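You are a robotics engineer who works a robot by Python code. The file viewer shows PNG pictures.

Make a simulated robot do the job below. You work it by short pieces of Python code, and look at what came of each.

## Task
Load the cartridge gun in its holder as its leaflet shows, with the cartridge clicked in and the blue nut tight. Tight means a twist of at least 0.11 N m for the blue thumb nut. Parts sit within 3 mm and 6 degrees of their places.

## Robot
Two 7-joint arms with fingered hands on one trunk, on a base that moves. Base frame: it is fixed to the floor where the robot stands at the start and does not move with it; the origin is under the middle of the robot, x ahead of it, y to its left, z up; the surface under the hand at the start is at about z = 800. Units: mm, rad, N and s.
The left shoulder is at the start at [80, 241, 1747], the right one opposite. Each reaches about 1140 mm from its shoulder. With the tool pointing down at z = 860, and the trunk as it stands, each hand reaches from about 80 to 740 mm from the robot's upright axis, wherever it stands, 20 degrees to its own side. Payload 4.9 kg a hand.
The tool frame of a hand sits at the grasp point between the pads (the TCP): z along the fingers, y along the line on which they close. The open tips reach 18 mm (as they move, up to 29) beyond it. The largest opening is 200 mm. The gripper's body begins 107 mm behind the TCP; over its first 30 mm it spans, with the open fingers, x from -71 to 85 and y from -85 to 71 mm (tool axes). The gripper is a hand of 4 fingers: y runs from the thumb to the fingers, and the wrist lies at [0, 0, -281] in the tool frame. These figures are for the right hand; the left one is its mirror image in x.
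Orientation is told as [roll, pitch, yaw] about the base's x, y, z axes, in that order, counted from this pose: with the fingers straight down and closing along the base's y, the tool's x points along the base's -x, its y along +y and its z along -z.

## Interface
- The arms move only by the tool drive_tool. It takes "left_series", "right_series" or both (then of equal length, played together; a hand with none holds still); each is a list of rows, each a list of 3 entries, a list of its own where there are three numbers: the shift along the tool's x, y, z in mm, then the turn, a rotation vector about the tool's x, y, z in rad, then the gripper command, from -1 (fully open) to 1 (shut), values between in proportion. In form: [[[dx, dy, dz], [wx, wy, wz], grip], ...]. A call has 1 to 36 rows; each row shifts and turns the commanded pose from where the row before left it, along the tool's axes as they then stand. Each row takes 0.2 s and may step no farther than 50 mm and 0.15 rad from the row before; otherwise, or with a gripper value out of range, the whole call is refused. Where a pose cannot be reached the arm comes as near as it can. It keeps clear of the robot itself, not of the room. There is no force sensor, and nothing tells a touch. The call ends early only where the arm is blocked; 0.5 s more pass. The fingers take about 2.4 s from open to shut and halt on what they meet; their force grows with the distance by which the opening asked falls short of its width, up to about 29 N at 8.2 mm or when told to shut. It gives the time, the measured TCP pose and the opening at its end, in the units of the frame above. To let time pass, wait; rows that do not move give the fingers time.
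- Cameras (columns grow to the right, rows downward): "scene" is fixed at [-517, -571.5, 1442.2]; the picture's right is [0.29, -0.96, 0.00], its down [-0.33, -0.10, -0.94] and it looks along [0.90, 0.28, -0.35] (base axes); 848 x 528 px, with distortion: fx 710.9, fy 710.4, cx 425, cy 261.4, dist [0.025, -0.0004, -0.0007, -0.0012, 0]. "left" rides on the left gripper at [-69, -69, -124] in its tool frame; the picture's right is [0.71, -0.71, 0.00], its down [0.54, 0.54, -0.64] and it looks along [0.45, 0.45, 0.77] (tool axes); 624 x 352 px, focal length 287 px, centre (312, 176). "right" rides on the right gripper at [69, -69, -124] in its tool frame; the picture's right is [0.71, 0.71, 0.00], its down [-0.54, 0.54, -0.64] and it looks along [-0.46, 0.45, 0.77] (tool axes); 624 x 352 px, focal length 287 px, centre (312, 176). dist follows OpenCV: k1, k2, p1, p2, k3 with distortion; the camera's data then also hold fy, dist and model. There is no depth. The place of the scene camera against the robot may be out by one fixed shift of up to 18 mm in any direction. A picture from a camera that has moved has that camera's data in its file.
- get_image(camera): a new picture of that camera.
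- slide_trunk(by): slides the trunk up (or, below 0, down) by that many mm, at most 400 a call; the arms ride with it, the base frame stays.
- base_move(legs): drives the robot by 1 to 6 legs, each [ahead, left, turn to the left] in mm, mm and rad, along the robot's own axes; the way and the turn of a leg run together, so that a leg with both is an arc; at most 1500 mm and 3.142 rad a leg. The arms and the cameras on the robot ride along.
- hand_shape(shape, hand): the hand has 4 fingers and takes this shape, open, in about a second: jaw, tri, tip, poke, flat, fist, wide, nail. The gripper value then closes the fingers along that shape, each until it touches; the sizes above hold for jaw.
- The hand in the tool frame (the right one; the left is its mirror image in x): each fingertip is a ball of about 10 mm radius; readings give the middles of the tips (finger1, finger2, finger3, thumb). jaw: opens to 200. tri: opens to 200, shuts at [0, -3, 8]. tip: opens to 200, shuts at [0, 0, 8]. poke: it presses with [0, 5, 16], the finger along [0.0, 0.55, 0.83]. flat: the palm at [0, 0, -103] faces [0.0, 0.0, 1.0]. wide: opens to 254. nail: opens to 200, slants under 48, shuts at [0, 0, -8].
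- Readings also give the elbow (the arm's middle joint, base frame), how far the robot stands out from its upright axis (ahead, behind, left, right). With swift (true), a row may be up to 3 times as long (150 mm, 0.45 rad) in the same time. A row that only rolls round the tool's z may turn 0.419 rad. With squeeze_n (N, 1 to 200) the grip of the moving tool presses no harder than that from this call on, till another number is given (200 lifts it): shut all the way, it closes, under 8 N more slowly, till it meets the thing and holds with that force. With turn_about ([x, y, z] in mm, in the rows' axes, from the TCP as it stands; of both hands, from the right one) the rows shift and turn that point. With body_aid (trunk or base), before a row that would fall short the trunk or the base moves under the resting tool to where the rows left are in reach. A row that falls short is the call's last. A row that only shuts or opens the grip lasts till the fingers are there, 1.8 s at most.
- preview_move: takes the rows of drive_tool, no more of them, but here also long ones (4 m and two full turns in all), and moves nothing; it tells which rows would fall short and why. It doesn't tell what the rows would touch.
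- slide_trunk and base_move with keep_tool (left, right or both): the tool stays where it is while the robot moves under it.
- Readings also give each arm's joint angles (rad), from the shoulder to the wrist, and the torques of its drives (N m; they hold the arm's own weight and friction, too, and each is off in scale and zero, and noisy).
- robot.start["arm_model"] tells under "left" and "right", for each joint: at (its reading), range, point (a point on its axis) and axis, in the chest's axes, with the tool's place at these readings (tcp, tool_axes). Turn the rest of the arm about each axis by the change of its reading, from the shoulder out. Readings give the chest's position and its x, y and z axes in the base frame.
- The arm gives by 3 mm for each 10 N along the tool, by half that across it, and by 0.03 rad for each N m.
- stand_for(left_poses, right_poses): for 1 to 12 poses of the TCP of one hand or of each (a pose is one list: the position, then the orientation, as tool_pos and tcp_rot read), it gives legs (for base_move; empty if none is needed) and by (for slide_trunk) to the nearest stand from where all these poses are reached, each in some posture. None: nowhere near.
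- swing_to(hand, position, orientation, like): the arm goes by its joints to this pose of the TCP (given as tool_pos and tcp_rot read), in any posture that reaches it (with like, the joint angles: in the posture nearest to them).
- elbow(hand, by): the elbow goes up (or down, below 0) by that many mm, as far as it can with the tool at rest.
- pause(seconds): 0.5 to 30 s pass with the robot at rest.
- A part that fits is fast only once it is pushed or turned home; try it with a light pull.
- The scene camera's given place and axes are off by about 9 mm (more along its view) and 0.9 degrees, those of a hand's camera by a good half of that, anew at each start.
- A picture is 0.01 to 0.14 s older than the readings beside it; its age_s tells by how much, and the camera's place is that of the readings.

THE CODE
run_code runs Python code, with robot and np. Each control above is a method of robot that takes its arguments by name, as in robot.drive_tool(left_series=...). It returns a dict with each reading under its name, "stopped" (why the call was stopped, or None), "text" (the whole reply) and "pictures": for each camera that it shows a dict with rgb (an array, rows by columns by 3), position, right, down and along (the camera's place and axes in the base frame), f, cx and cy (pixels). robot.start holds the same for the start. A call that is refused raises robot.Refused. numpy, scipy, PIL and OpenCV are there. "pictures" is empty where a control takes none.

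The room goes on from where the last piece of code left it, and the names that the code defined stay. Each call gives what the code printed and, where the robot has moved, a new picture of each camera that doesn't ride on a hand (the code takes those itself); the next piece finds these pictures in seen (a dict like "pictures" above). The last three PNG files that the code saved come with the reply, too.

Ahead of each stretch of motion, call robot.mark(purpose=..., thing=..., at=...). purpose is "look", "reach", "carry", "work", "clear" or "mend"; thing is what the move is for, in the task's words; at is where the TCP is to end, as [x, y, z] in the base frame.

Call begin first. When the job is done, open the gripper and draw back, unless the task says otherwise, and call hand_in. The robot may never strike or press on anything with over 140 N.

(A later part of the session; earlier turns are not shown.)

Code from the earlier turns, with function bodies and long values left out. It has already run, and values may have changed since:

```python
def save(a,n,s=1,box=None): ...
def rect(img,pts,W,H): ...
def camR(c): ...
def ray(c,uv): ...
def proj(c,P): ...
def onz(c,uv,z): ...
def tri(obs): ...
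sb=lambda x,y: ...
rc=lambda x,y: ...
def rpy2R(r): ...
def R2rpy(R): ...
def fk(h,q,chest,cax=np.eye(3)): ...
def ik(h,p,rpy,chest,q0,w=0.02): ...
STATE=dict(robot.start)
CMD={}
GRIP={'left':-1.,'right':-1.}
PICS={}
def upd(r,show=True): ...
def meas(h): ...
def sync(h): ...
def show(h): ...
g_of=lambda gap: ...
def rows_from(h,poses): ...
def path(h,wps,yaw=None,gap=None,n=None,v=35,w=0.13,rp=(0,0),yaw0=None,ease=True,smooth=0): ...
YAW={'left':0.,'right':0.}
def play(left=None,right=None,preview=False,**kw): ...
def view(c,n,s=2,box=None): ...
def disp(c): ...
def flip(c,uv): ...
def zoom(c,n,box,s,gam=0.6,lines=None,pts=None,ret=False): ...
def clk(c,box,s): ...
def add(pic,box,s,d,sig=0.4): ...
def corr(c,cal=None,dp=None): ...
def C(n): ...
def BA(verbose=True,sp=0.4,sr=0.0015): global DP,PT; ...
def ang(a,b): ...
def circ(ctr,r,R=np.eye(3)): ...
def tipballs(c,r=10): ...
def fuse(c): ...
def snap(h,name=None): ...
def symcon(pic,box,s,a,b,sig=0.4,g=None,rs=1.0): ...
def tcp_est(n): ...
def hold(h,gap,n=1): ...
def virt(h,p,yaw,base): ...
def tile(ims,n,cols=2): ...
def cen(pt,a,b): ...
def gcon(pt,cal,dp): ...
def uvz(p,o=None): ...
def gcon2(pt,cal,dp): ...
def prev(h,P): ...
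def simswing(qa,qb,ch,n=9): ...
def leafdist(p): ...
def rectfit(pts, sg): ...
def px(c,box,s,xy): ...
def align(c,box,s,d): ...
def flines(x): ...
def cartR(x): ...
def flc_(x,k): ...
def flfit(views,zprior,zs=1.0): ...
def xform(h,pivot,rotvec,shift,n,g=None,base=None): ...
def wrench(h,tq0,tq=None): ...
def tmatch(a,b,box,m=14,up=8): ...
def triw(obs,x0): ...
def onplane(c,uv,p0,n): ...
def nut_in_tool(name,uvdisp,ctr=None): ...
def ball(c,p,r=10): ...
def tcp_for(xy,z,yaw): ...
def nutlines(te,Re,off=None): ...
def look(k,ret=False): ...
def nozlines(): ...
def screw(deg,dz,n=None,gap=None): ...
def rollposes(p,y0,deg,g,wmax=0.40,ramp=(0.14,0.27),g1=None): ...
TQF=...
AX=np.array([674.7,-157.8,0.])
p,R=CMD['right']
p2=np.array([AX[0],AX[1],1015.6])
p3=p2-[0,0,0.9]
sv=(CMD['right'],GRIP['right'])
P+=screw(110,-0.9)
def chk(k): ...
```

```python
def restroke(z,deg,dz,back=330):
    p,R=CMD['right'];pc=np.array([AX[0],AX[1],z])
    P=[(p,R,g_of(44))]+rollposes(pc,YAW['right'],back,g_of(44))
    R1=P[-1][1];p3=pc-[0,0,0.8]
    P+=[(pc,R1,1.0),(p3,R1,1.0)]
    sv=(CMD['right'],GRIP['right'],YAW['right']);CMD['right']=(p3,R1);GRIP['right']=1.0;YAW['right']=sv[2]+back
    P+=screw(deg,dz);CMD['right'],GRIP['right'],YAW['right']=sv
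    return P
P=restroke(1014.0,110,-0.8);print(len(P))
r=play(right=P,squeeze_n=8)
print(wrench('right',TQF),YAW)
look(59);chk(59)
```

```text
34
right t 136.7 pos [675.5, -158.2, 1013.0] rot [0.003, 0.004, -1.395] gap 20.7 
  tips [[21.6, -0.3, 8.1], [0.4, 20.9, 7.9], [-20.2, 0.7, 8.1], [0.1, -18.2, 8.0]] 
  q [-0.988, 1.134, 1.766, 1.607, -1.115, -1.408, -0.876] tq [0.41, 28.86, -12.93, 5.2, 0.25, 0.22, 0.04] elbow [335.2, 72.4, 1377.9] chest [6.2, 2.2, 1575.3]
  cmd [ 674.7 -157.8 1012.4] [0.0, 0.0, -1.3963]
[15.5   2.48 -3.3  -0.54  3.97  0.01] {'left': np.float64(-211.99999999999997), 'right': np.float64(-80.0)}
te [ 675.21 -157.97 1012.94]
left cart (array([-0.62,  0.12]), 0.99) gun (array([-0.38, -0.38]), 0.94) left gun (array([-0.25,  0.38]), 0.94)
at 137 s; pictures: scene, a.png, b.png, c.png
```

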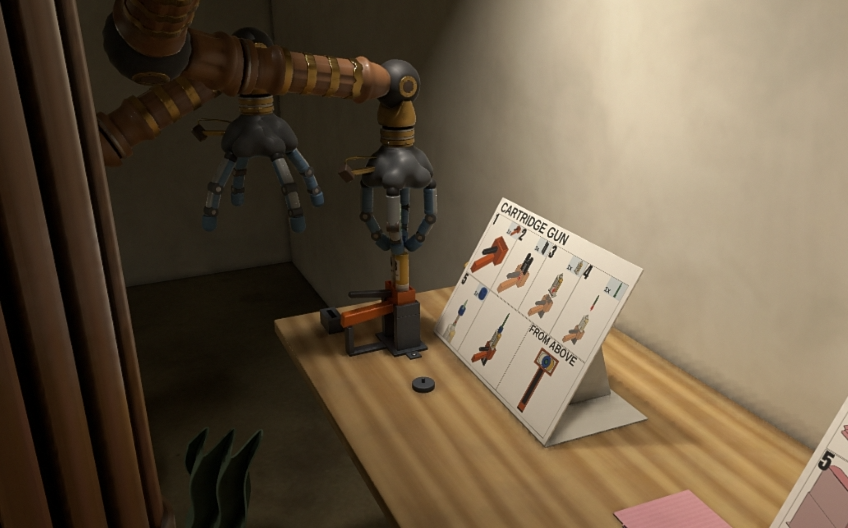

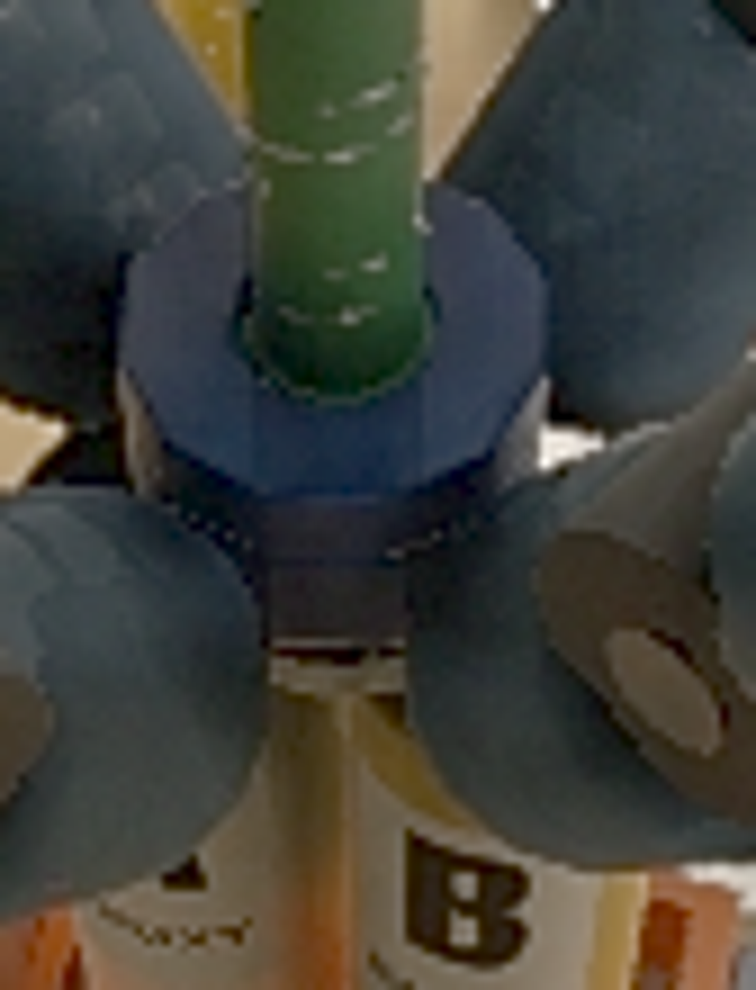

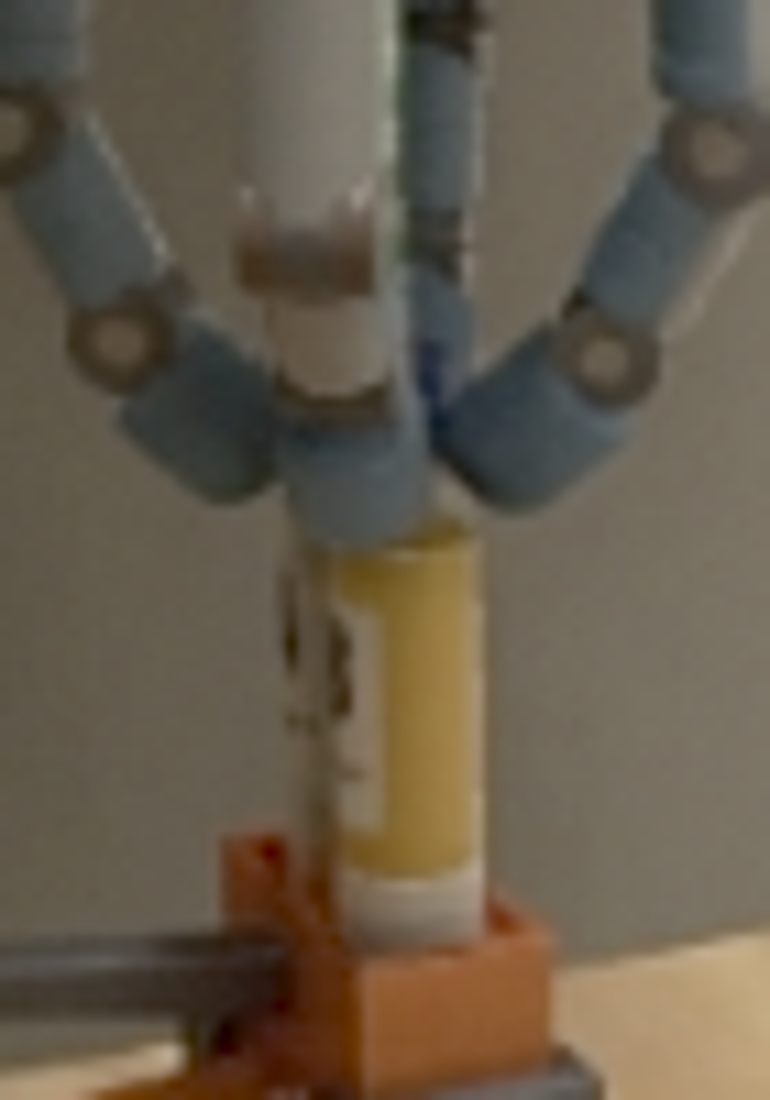

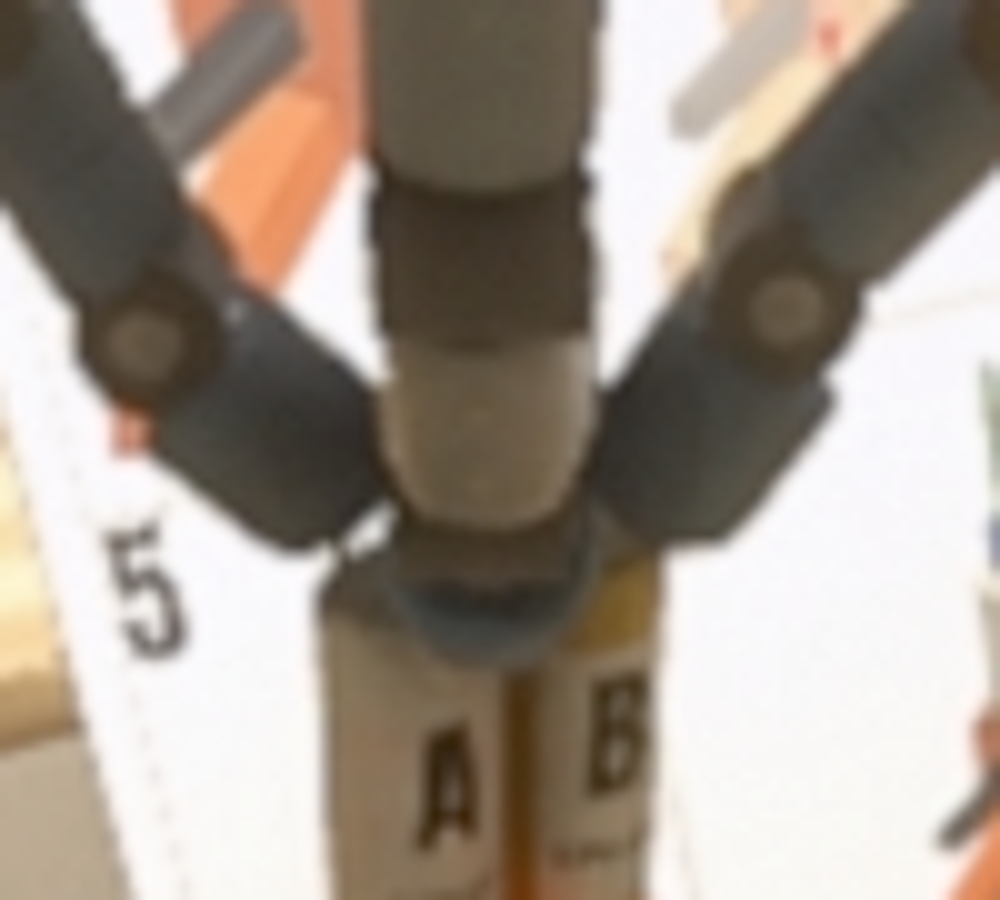

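```python
r=play(right=screw(100,-0.6))
print(wrench('right',TQF),YAW)
look(60);chk(60)
```

```text
right t 139.8 pos [674.3, -157.9, 1012.0] rot [0.003, -0.002, 3.137] gap 20.6 
  tips [[21.6, -0.3, 8.1], [0.4, 20.9, 7.9], [-20.2, 0.7, 8.1], [0.1, -18.2, 8.0]] 
  q [-0.934, 1.306, 1.936, 1.6, -1.276, -1.225, 0.806] tq [0.84, 30.81, -13.13, 3.9, 0.14, 0.27, -0.06] elbow [365.4, 80.3, 1446.6] chest [6.0, 2.2, 1577.5]
  cmd [ 674.7 -157.8 1011.8] [0.0, 0.0, -3.1416]
[19.4   2.71 -2.59 -0.64  5.07  0.09] {'left': np.float64(-211.99999999999997), 'right': np.float64(-179.99999999999997)}
te [ 674.98 -157.79 1011.77]
left cart (array([-0.88, -0.5 ]), 0.99) gun (array([-0.38, -0.5 ]), 0.89) left gun (array([0.  , 0.12]), 0.95)
at 140 s; pictures: scene, a.png, b.png, c.png
```

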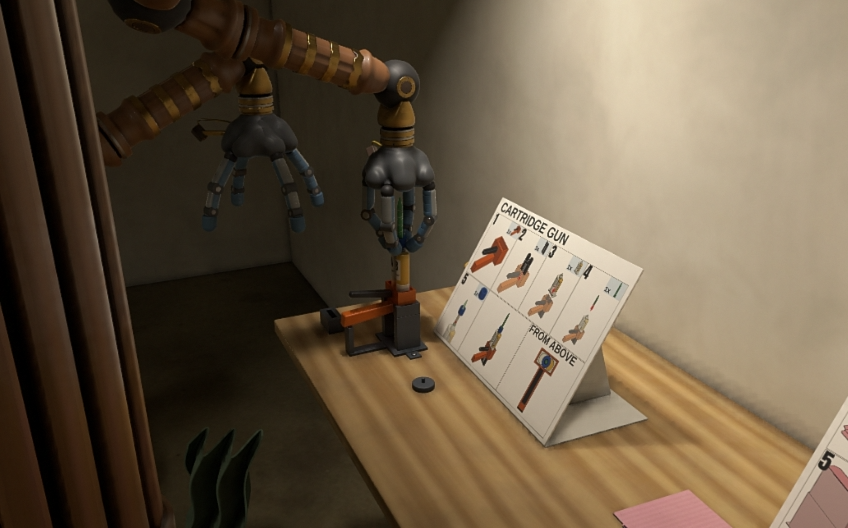

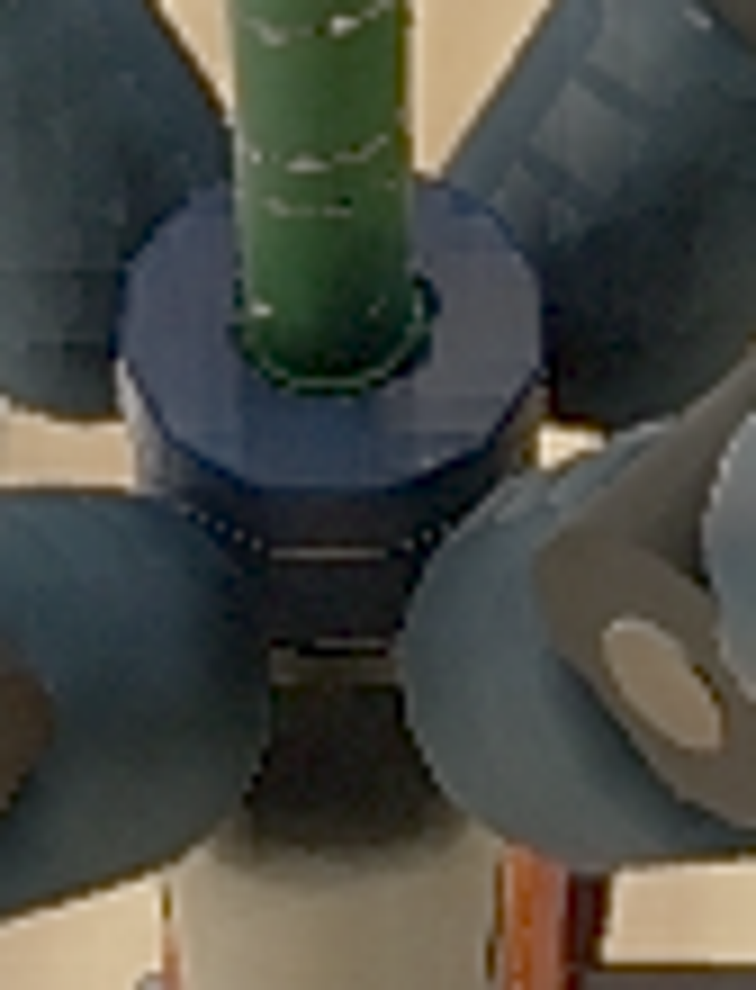

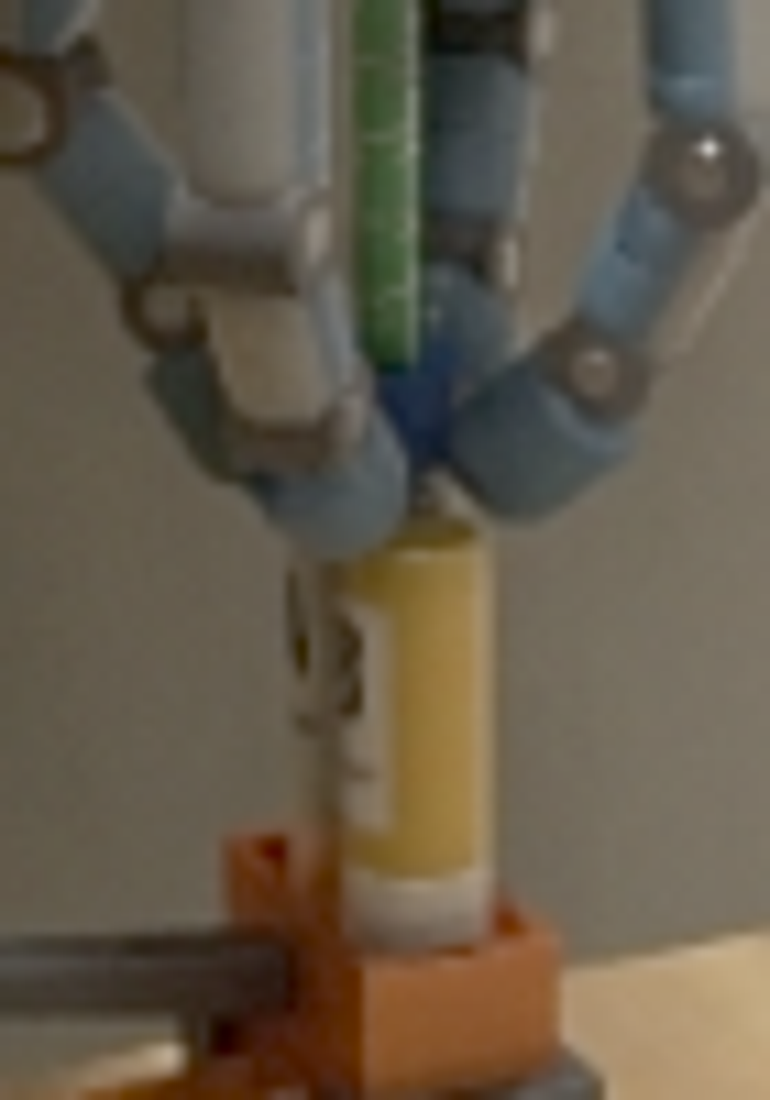

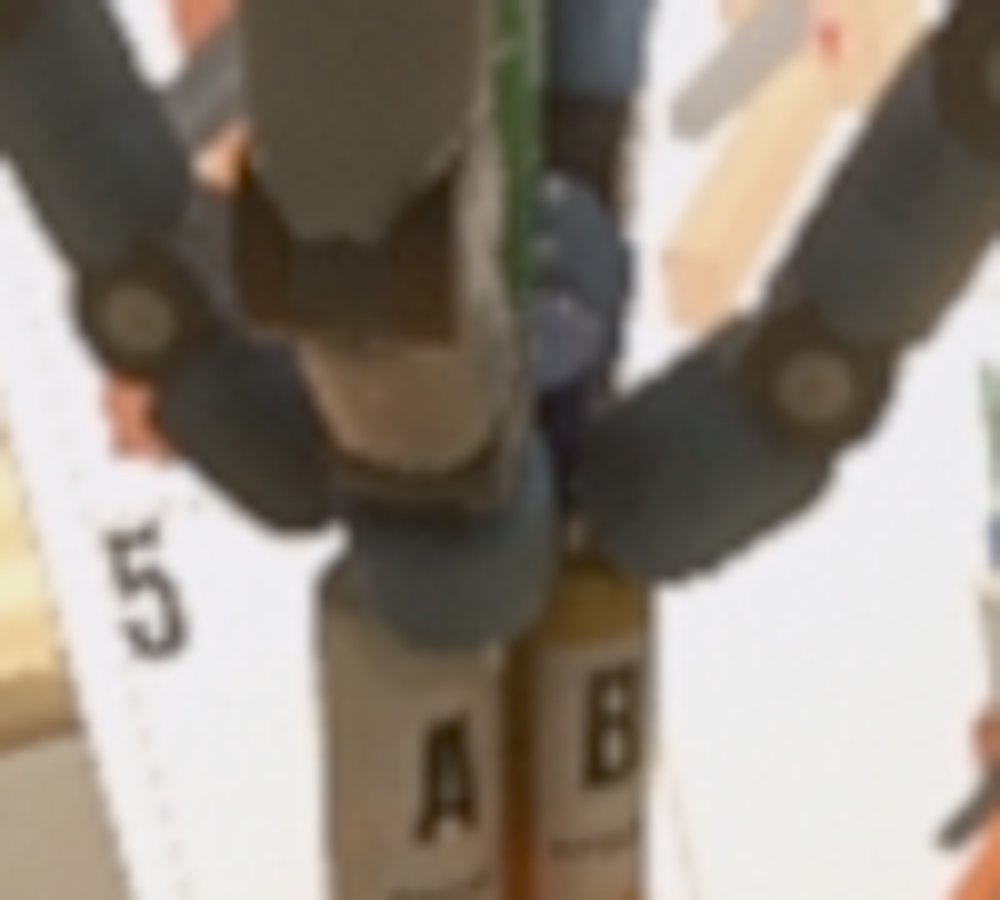

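```python
AX=np.array([674.3,-157.3,0.])
r=play(right=screw(75,-0.5))
print(wrench('right',TQF),YAW)
look(61);chk(61)
```

```text
right t 142.2 pos [674.0, -158.5, 1011.0] rot [0.002, 0.0, 1.832] gap 20.6 
  tips [[21.6, -0.3, 8.1], [0.4, 20.9, 7.9], [-20.2, 0.7, 8.1], [0.1, -18.2, 8.0]] 
  q [-0.897, 1.389, 2.026, 1.604, -1.353, -1.127, 2.082] tq [0.58, 30.75, -11.76, 3.71, -0.39, -0.13, 0.02] elbow [381.5, 76.3, 1480.1] chest [6.5, 2.2, 1577.9]
  cmd [ 674.3 -157.3 1011.3] [0.0, 0.0, 1.8326]
[18.49  3.6  -2.86 -0.99  5.52 -0.  ] {'left': np.float64(-211.99999999999997), 'right': np.float64(-254.99999999999997)}
te [ 674.45 -158.7  1011.17]
left cart (array([0.25, 0.  ]), 0.99) gun (array([ 0.  , -0.25]), 0.92) left gun (array([ 0.  , -0.12]), 0.94)
at 142 s; pictures: scene, a.png, b.png, c.png
```

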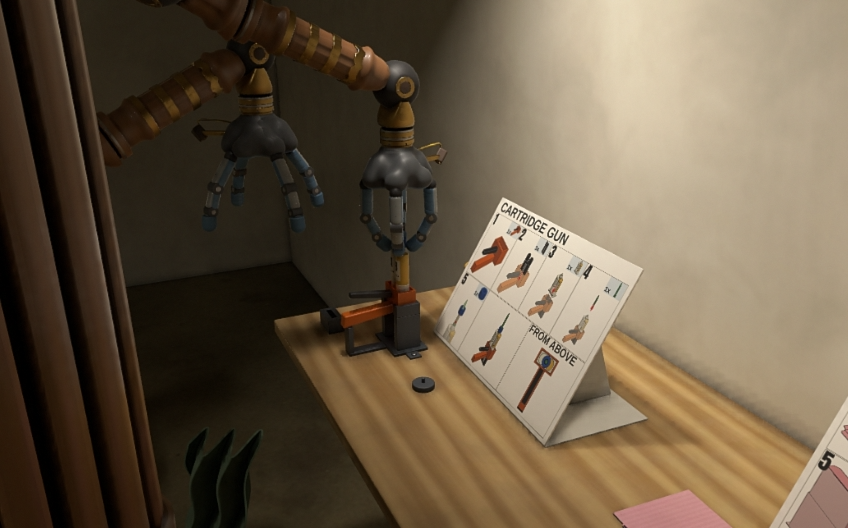

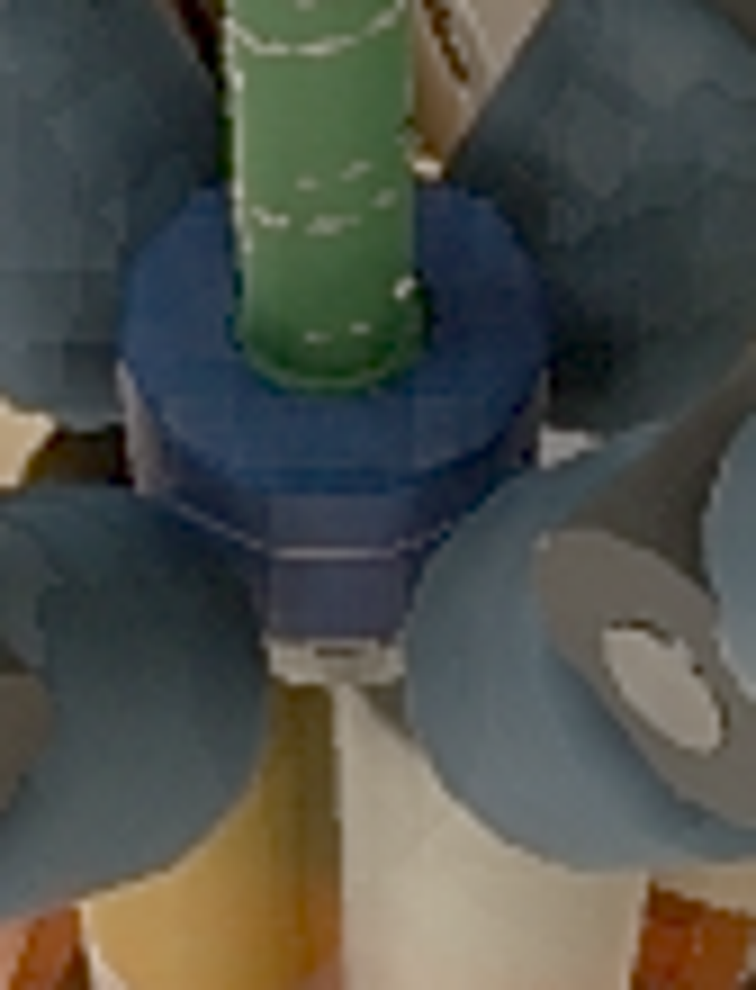

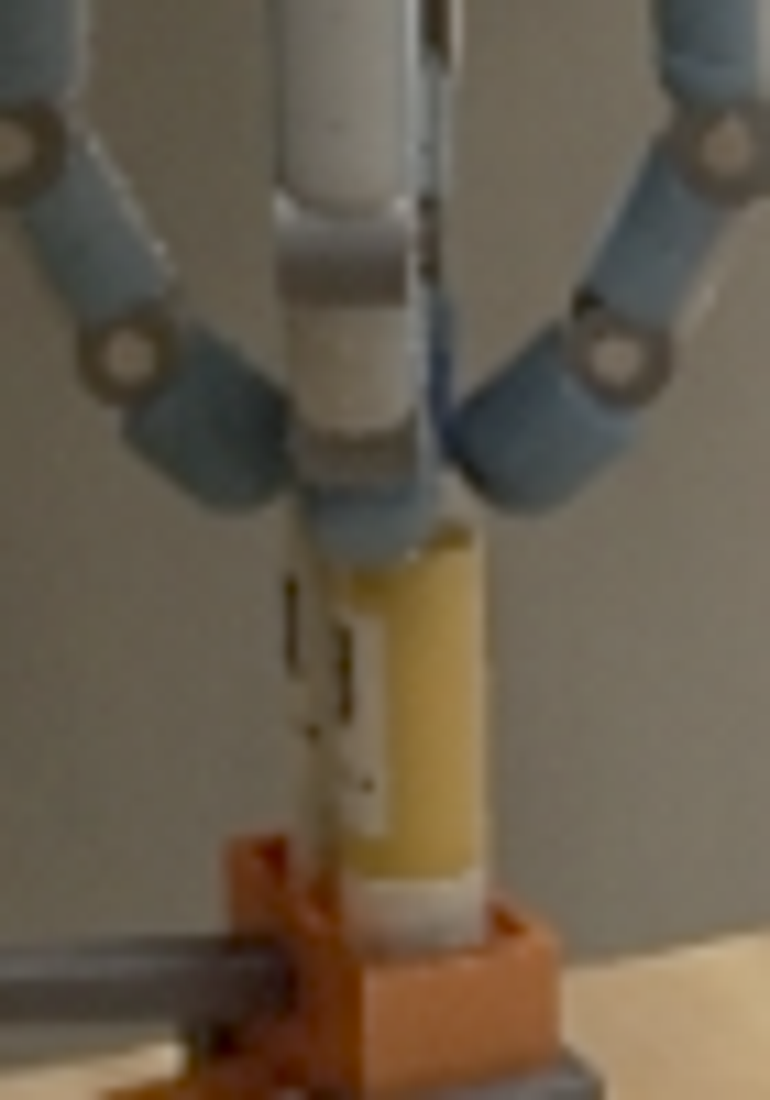

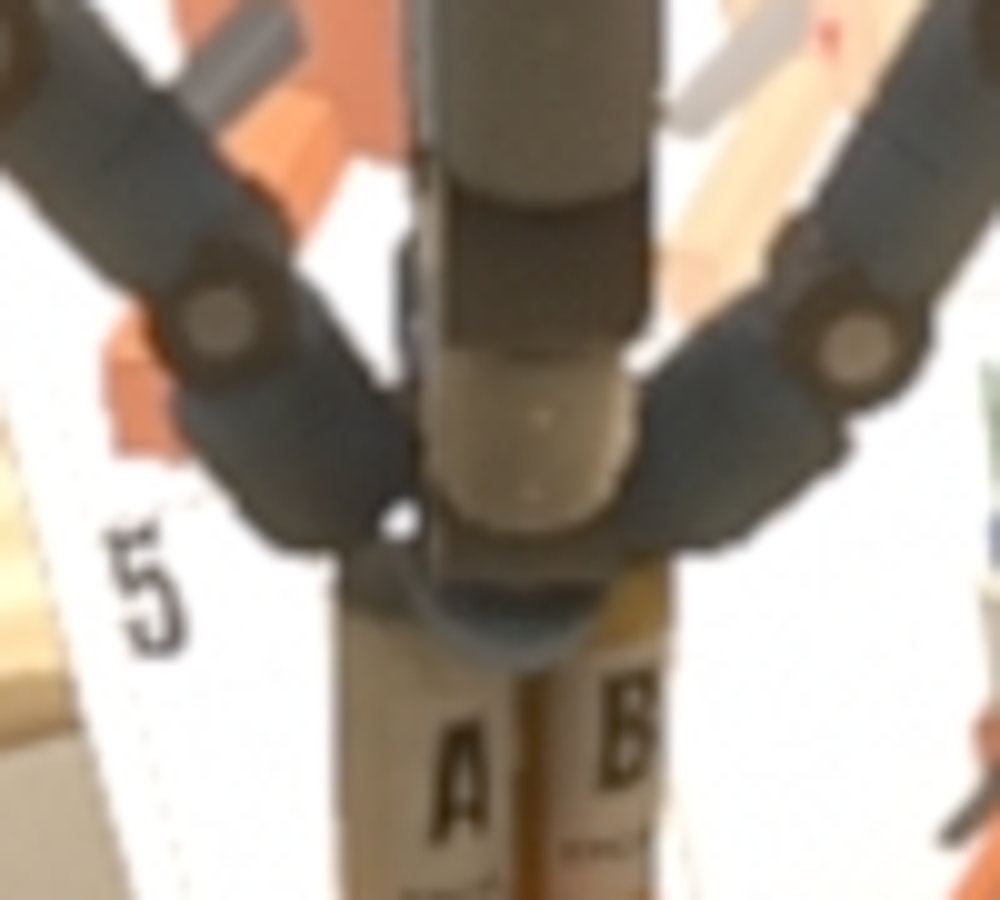

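```python
r=play(right=screw(45,-0.3))
print(wrench('right',TQF),YAW)
look(62);chk(62)
```

```text
right t 143.9 pos [674.2, -158.3, 1010.7] rot [0.002, 0.002, 1.051] gap 20.6 
  tips [[21.6, -0.3, 8.1], [0.4, 20.9, 7.9], [-20.2, 0.7, 8.1], [0.1, -18.2, 8.0]] 
  q [-0.876, 1.433, 2.07, 1.602, -1.396, -1.08, 2.857] tq [-0.56, 32.5, -12.76, 1.59, 0.17, 0.07, 0.07] elbow [391.1, 74.7, 1496.3] chest [7.1, 0.7, 1577.0]
  cmd [ 674.3 -157.3 1011. ] [0.0, 0.0, 1.0472]
[22.64  6.16 -2.7  -1.44  6.11 -0.05] {'left': np.float64(-211.99999999999997), 'right': np.float64(-300.0)}
te [ 674.51 -158.04 1010.88]
left cart (array([0.38, 0.25]), 0.99) gun (array([-0.25, -0.12]), 0.93) left gun (array([0.12, 0.25]), 0.97)
at 144 s; pictures: scene, a.png, b.png, c.png
```

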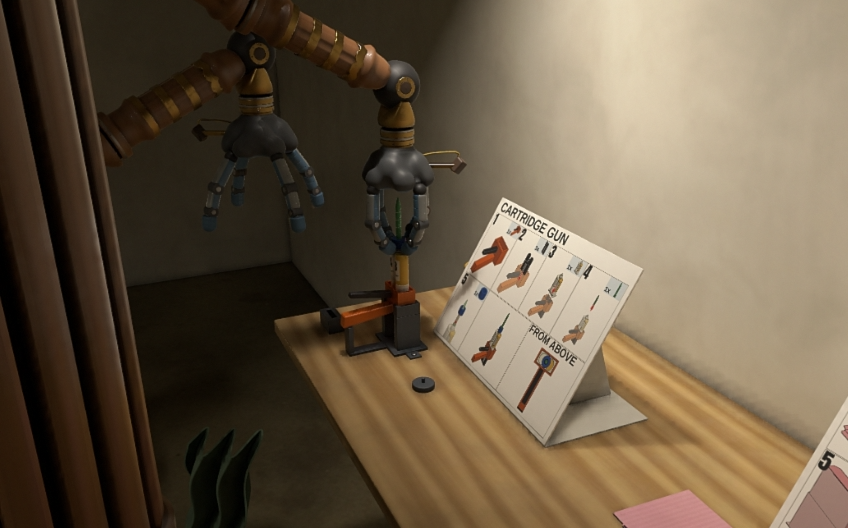

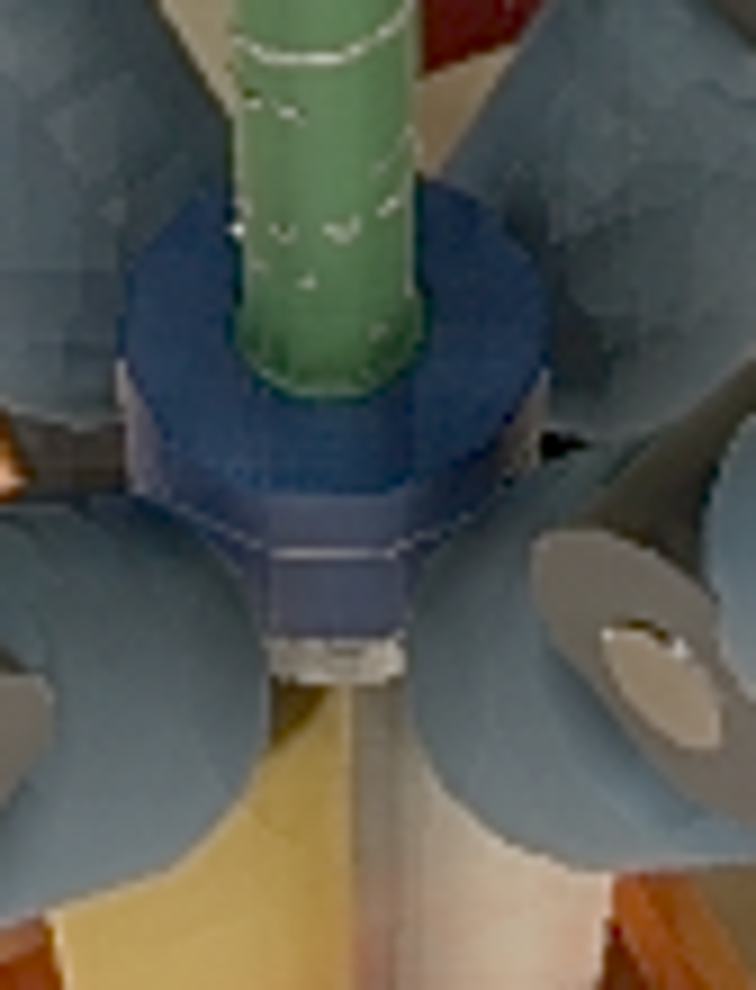

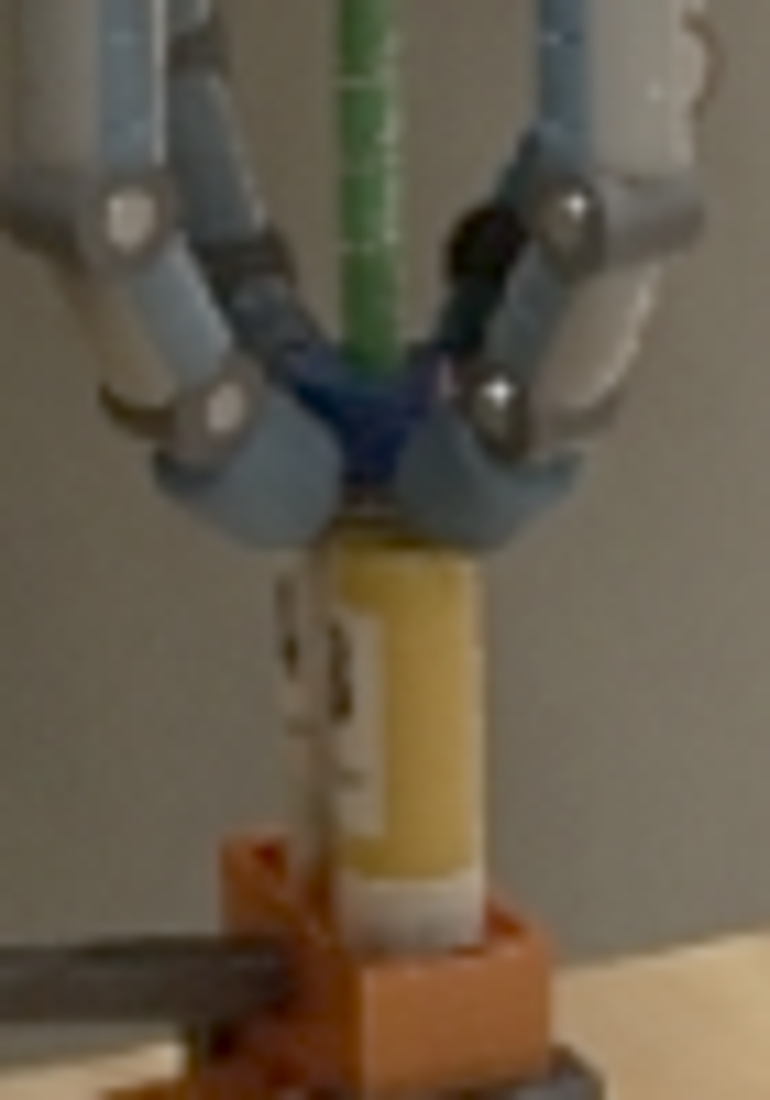

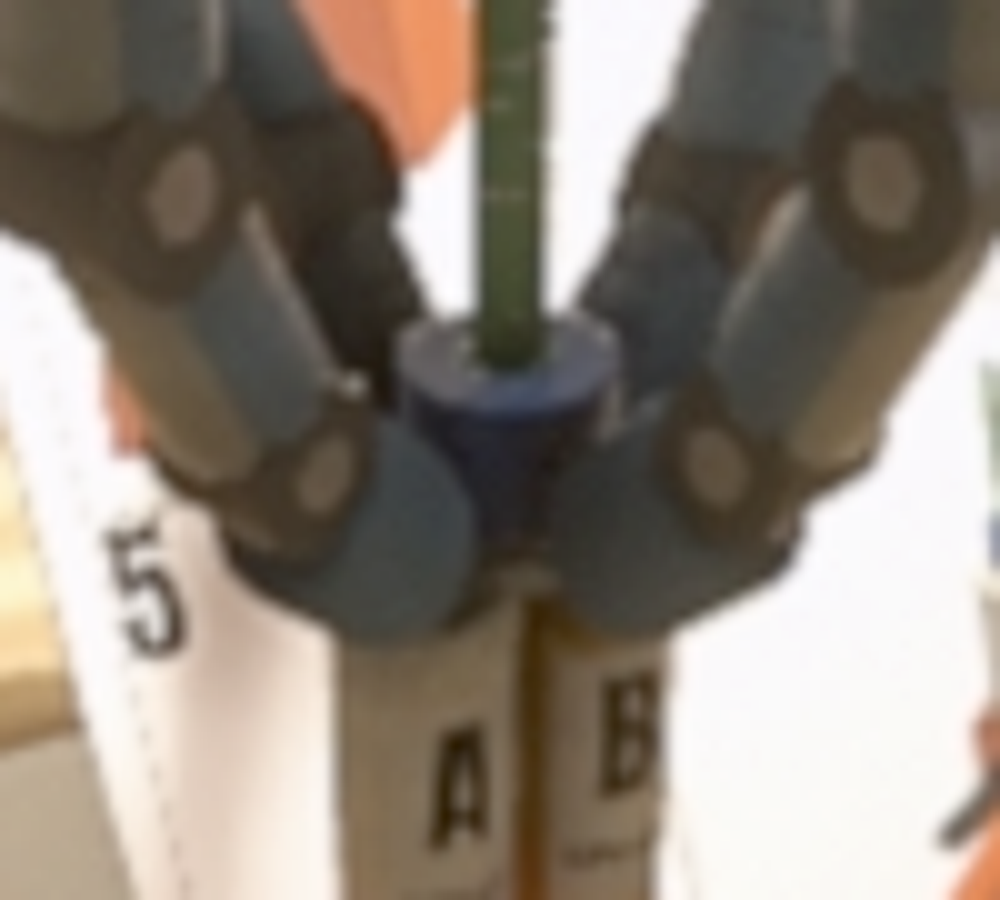

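```python
AX=np.array([674.4,-157.6,0.])
P=restroke(1011.8,75,-0.5);print(len(P))
r=play(right=P,squeeze_n=8)
print(wrench('right',TQF),YAW)
look(63);chk(63)
```

```text
30
right t 152.8 pos [673.0, -157.8, 1009.9] rot [0.0, 0.004, -0.783] gap 20.4 
  tips [[21.3, 0.2, 9.0], [2.1, 19.9, 8.2], [-20.2, 0.7, 8.1], [0.1, -19.8, 7.7]] 
  q [-0.998, 1.065, 1.7, 1.602, -1.056, -1.475, -1.452] tq [0.43, 27.66, -12.57, 6.86, -0.09, 0.07, 0.02] elbow [324.3, 62.4, 1354.5] chest [5.5, 1.5, 1575.6]
  cmd [ 674.4 -157.6 1010.5] [0.0, 0.0, -0.7854]
[ 9.85  1.56 -1.88 -0.48  2.72  0.04] {'left': np.float64(-211.99999999999997), 'right': np.float64(-45.0)}
te [ 673.58 -157.76 1010.32]
left cart (array([-0.25,  0.12]), 0.99) gun (array([-0.5 , -0.25]), 0.96) left gun (array([-0.38,  0.5 ]), 0.94)
at 153 s; pictures: scene, a.png, b.png, c.png
```

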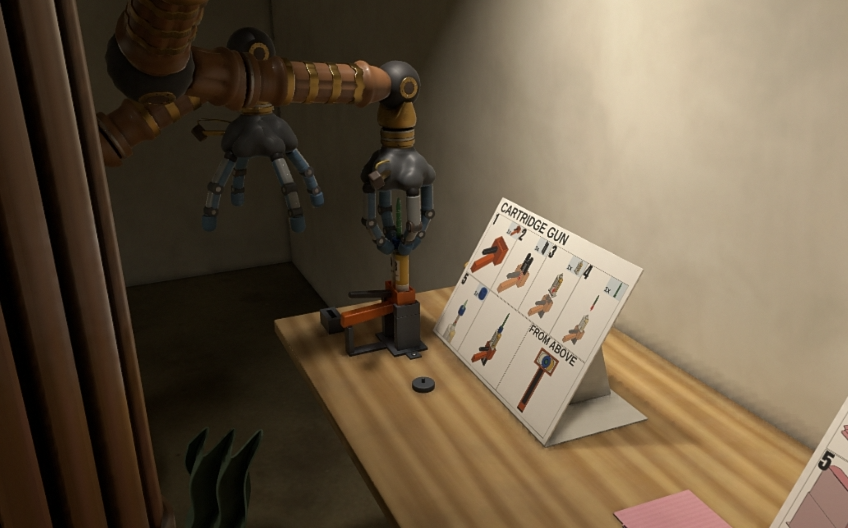

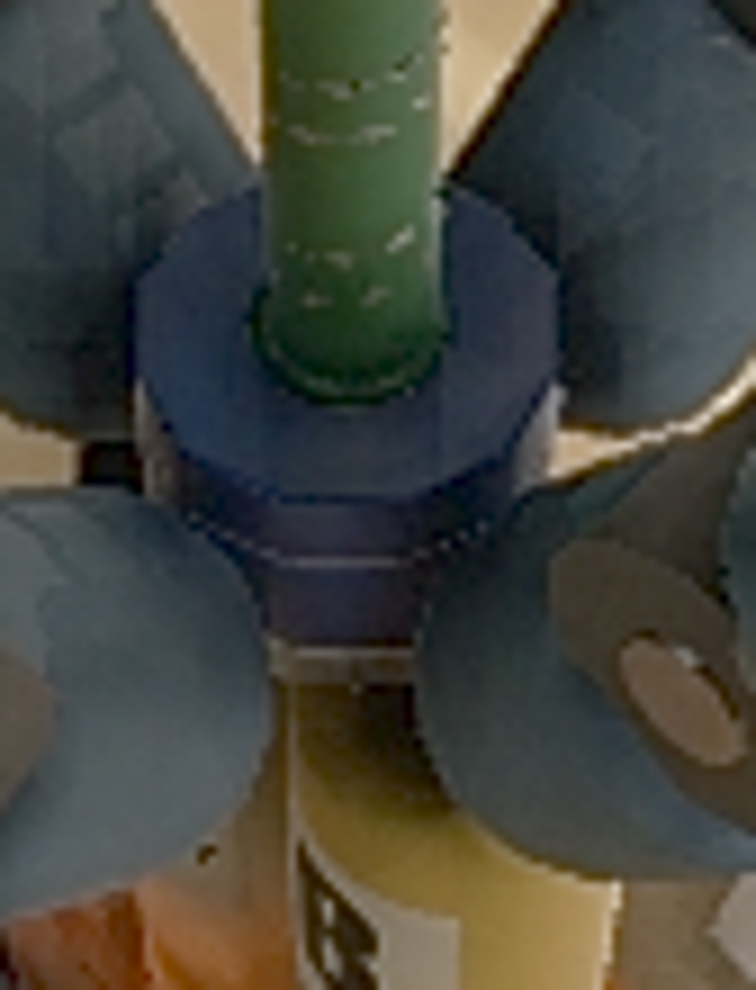

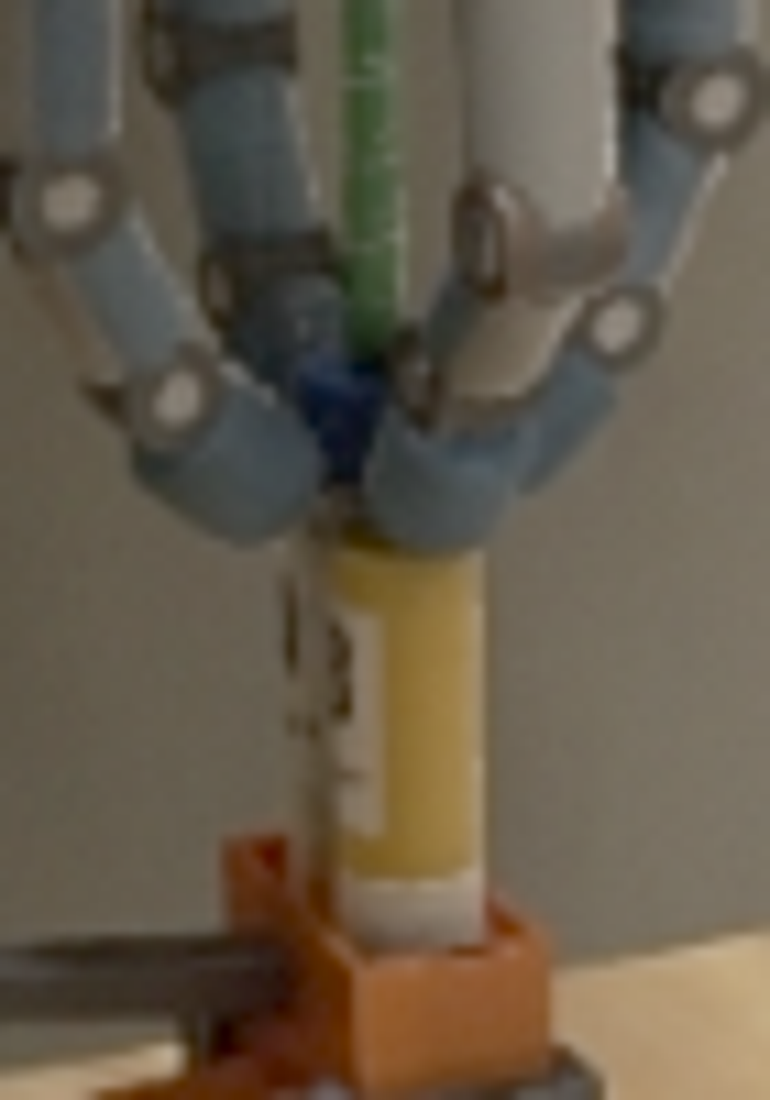

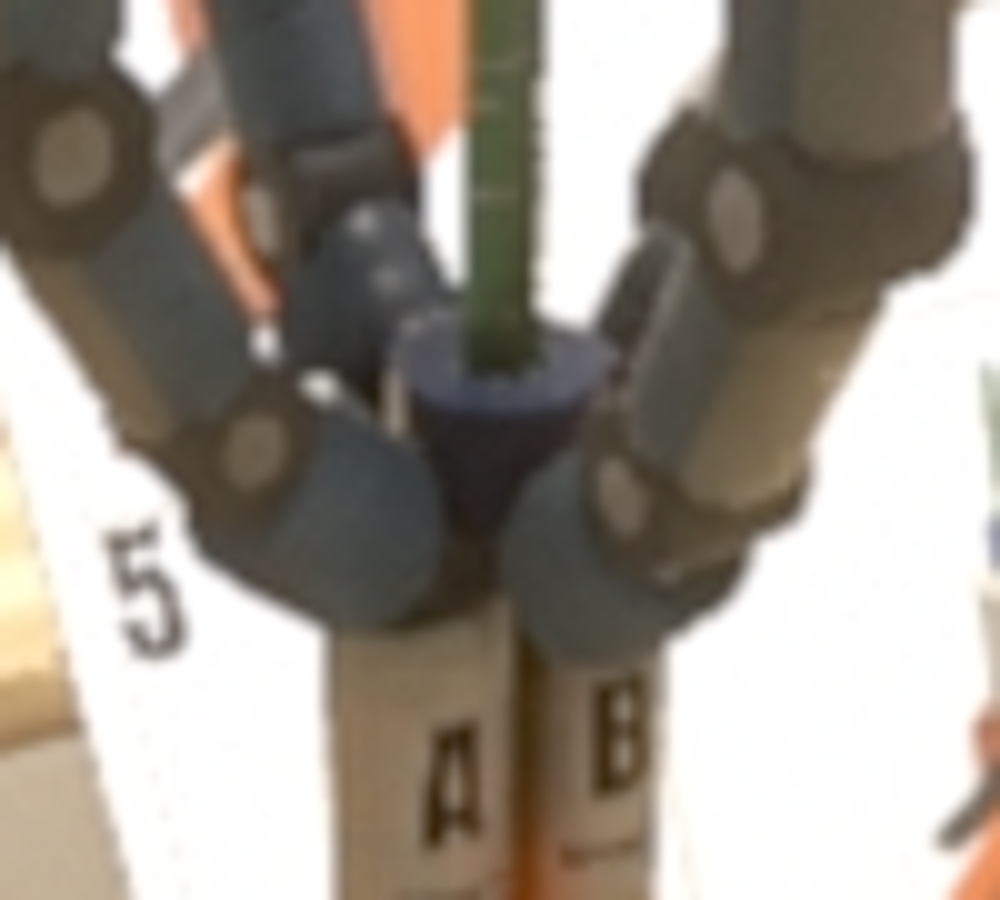

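```python
r=play(right=screw(75,-0.5))
print(wrench('right',TQF),YAW)
look(64);chk(64)
```

```text
right t 155.2 pos [673.0, -158.0, 1011.0] rot [-0.003, -0.001, -2.088] gap 22.0 
  tips [[20.4, 2.1, 8.1], [2.1, 19.9, 8.2], [-20.2, 0.7, 8.1], [0.2, -20.7, 7.8]] 
  q [-0.967, 1.216, 1.85, 1.606, -1.194, -1.319, -0.222] tq [0.12, 30.17, -12.88, 6.18, -0.12, -0.04, 0.29] elbow [350.3, 79.5, 1409.5] chest [7.5, 0.7, 1576.5]
  cmd [ 674.4 -157.6 1010. ] [0.0, 0.0, -2.0944]
[12.04  3.21  0.3  -0.86  3.49 -0.26] {'left': np.float64(-211.99999999999997), 'right': np.float64(-119.99999999999997)}
te [ 673.12 -158.02 1010.67]
left cart (array([0.12, 0.25]), 1.0) gun (array([-0.5 , -0.25]), 0.94) left gun (array([0.12, 0.75]), 0.94)
at 155 s; pictures: scene, a.png, b.png, c.png
```

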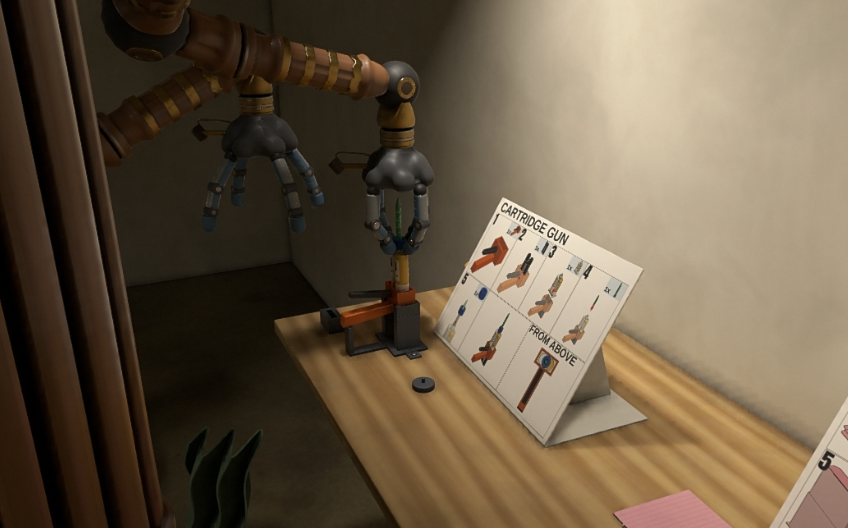

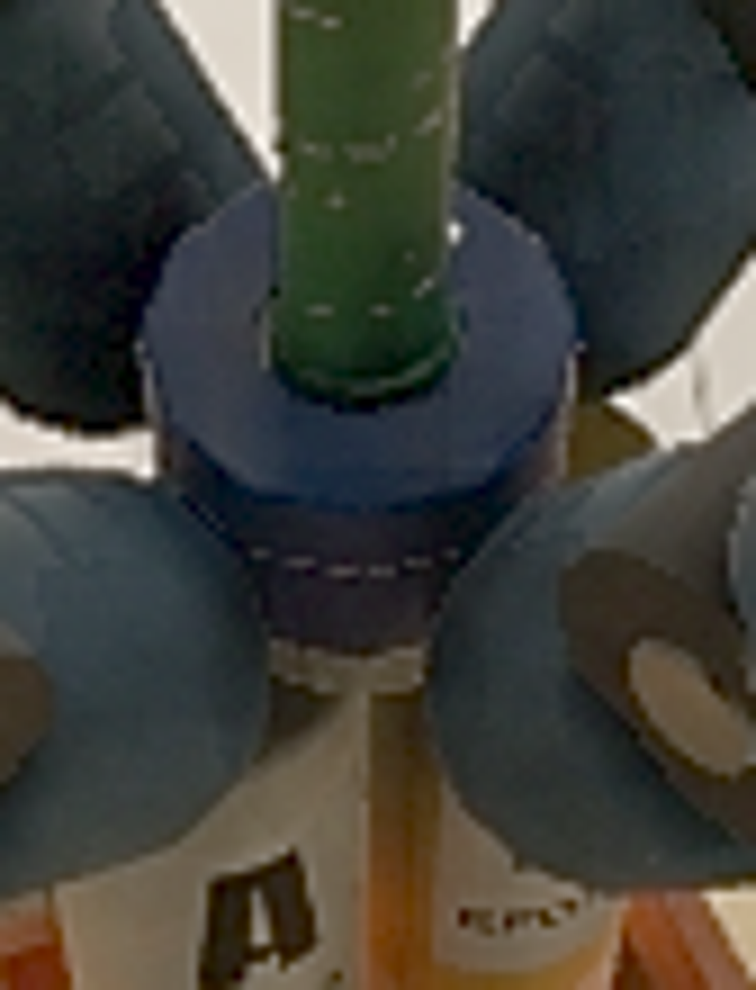

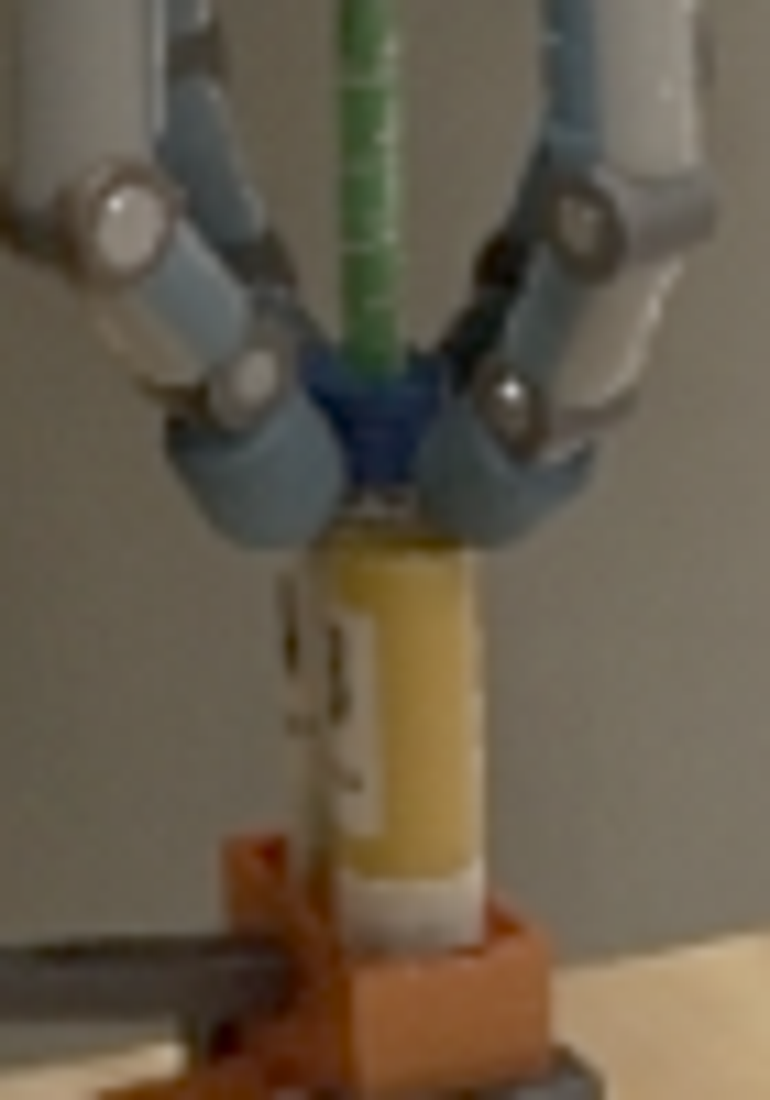

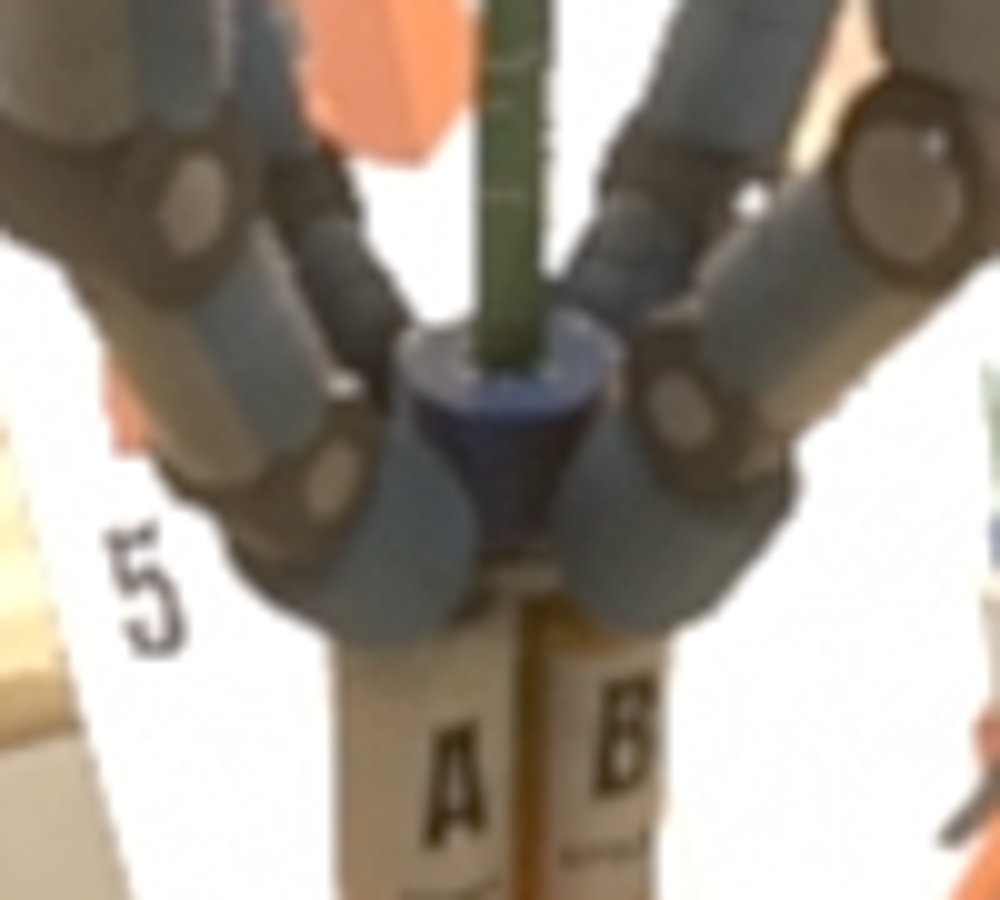

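```python
r=upd(robot.pause(seconds=0.5));show('right')
print('free J7 mean/sd',np.mean([.05,.03,.02,.03,.04,-.06,.02,.07,.02]),np.std([.05,.03,.02,.03,.04,-.06,.02,.07,.02]))
```

```text
right t 155.7 pos [672.9, -157.9, 1011.1] rot [-0.001, -0.001, -2.086] gap 21.8 
  tips [[20.4, 2.1, 8.1], [2.1, 19.9, 8.2], [-20.1, -2.1, 8.1], [0.2, -20.7, 7.8]] 
  q [-0.967, 1.216, 1.85, 1.606, -1.192, -1.319, -0.222] tq [0.44, 29.72, -13.57, 5.69, -0.14, -0.07, 0.28] elbow [348.9, 80.4, 1409.6] chest [7.4, 0.8, 1576.5]
  cmd [ 674.4 -157.6 1010. ] [0.0, 0.0, -2.0944]
free J7 mean/sd 0.024444444444444446 0.03370166864022912
at 156 s; pictures: scene
```

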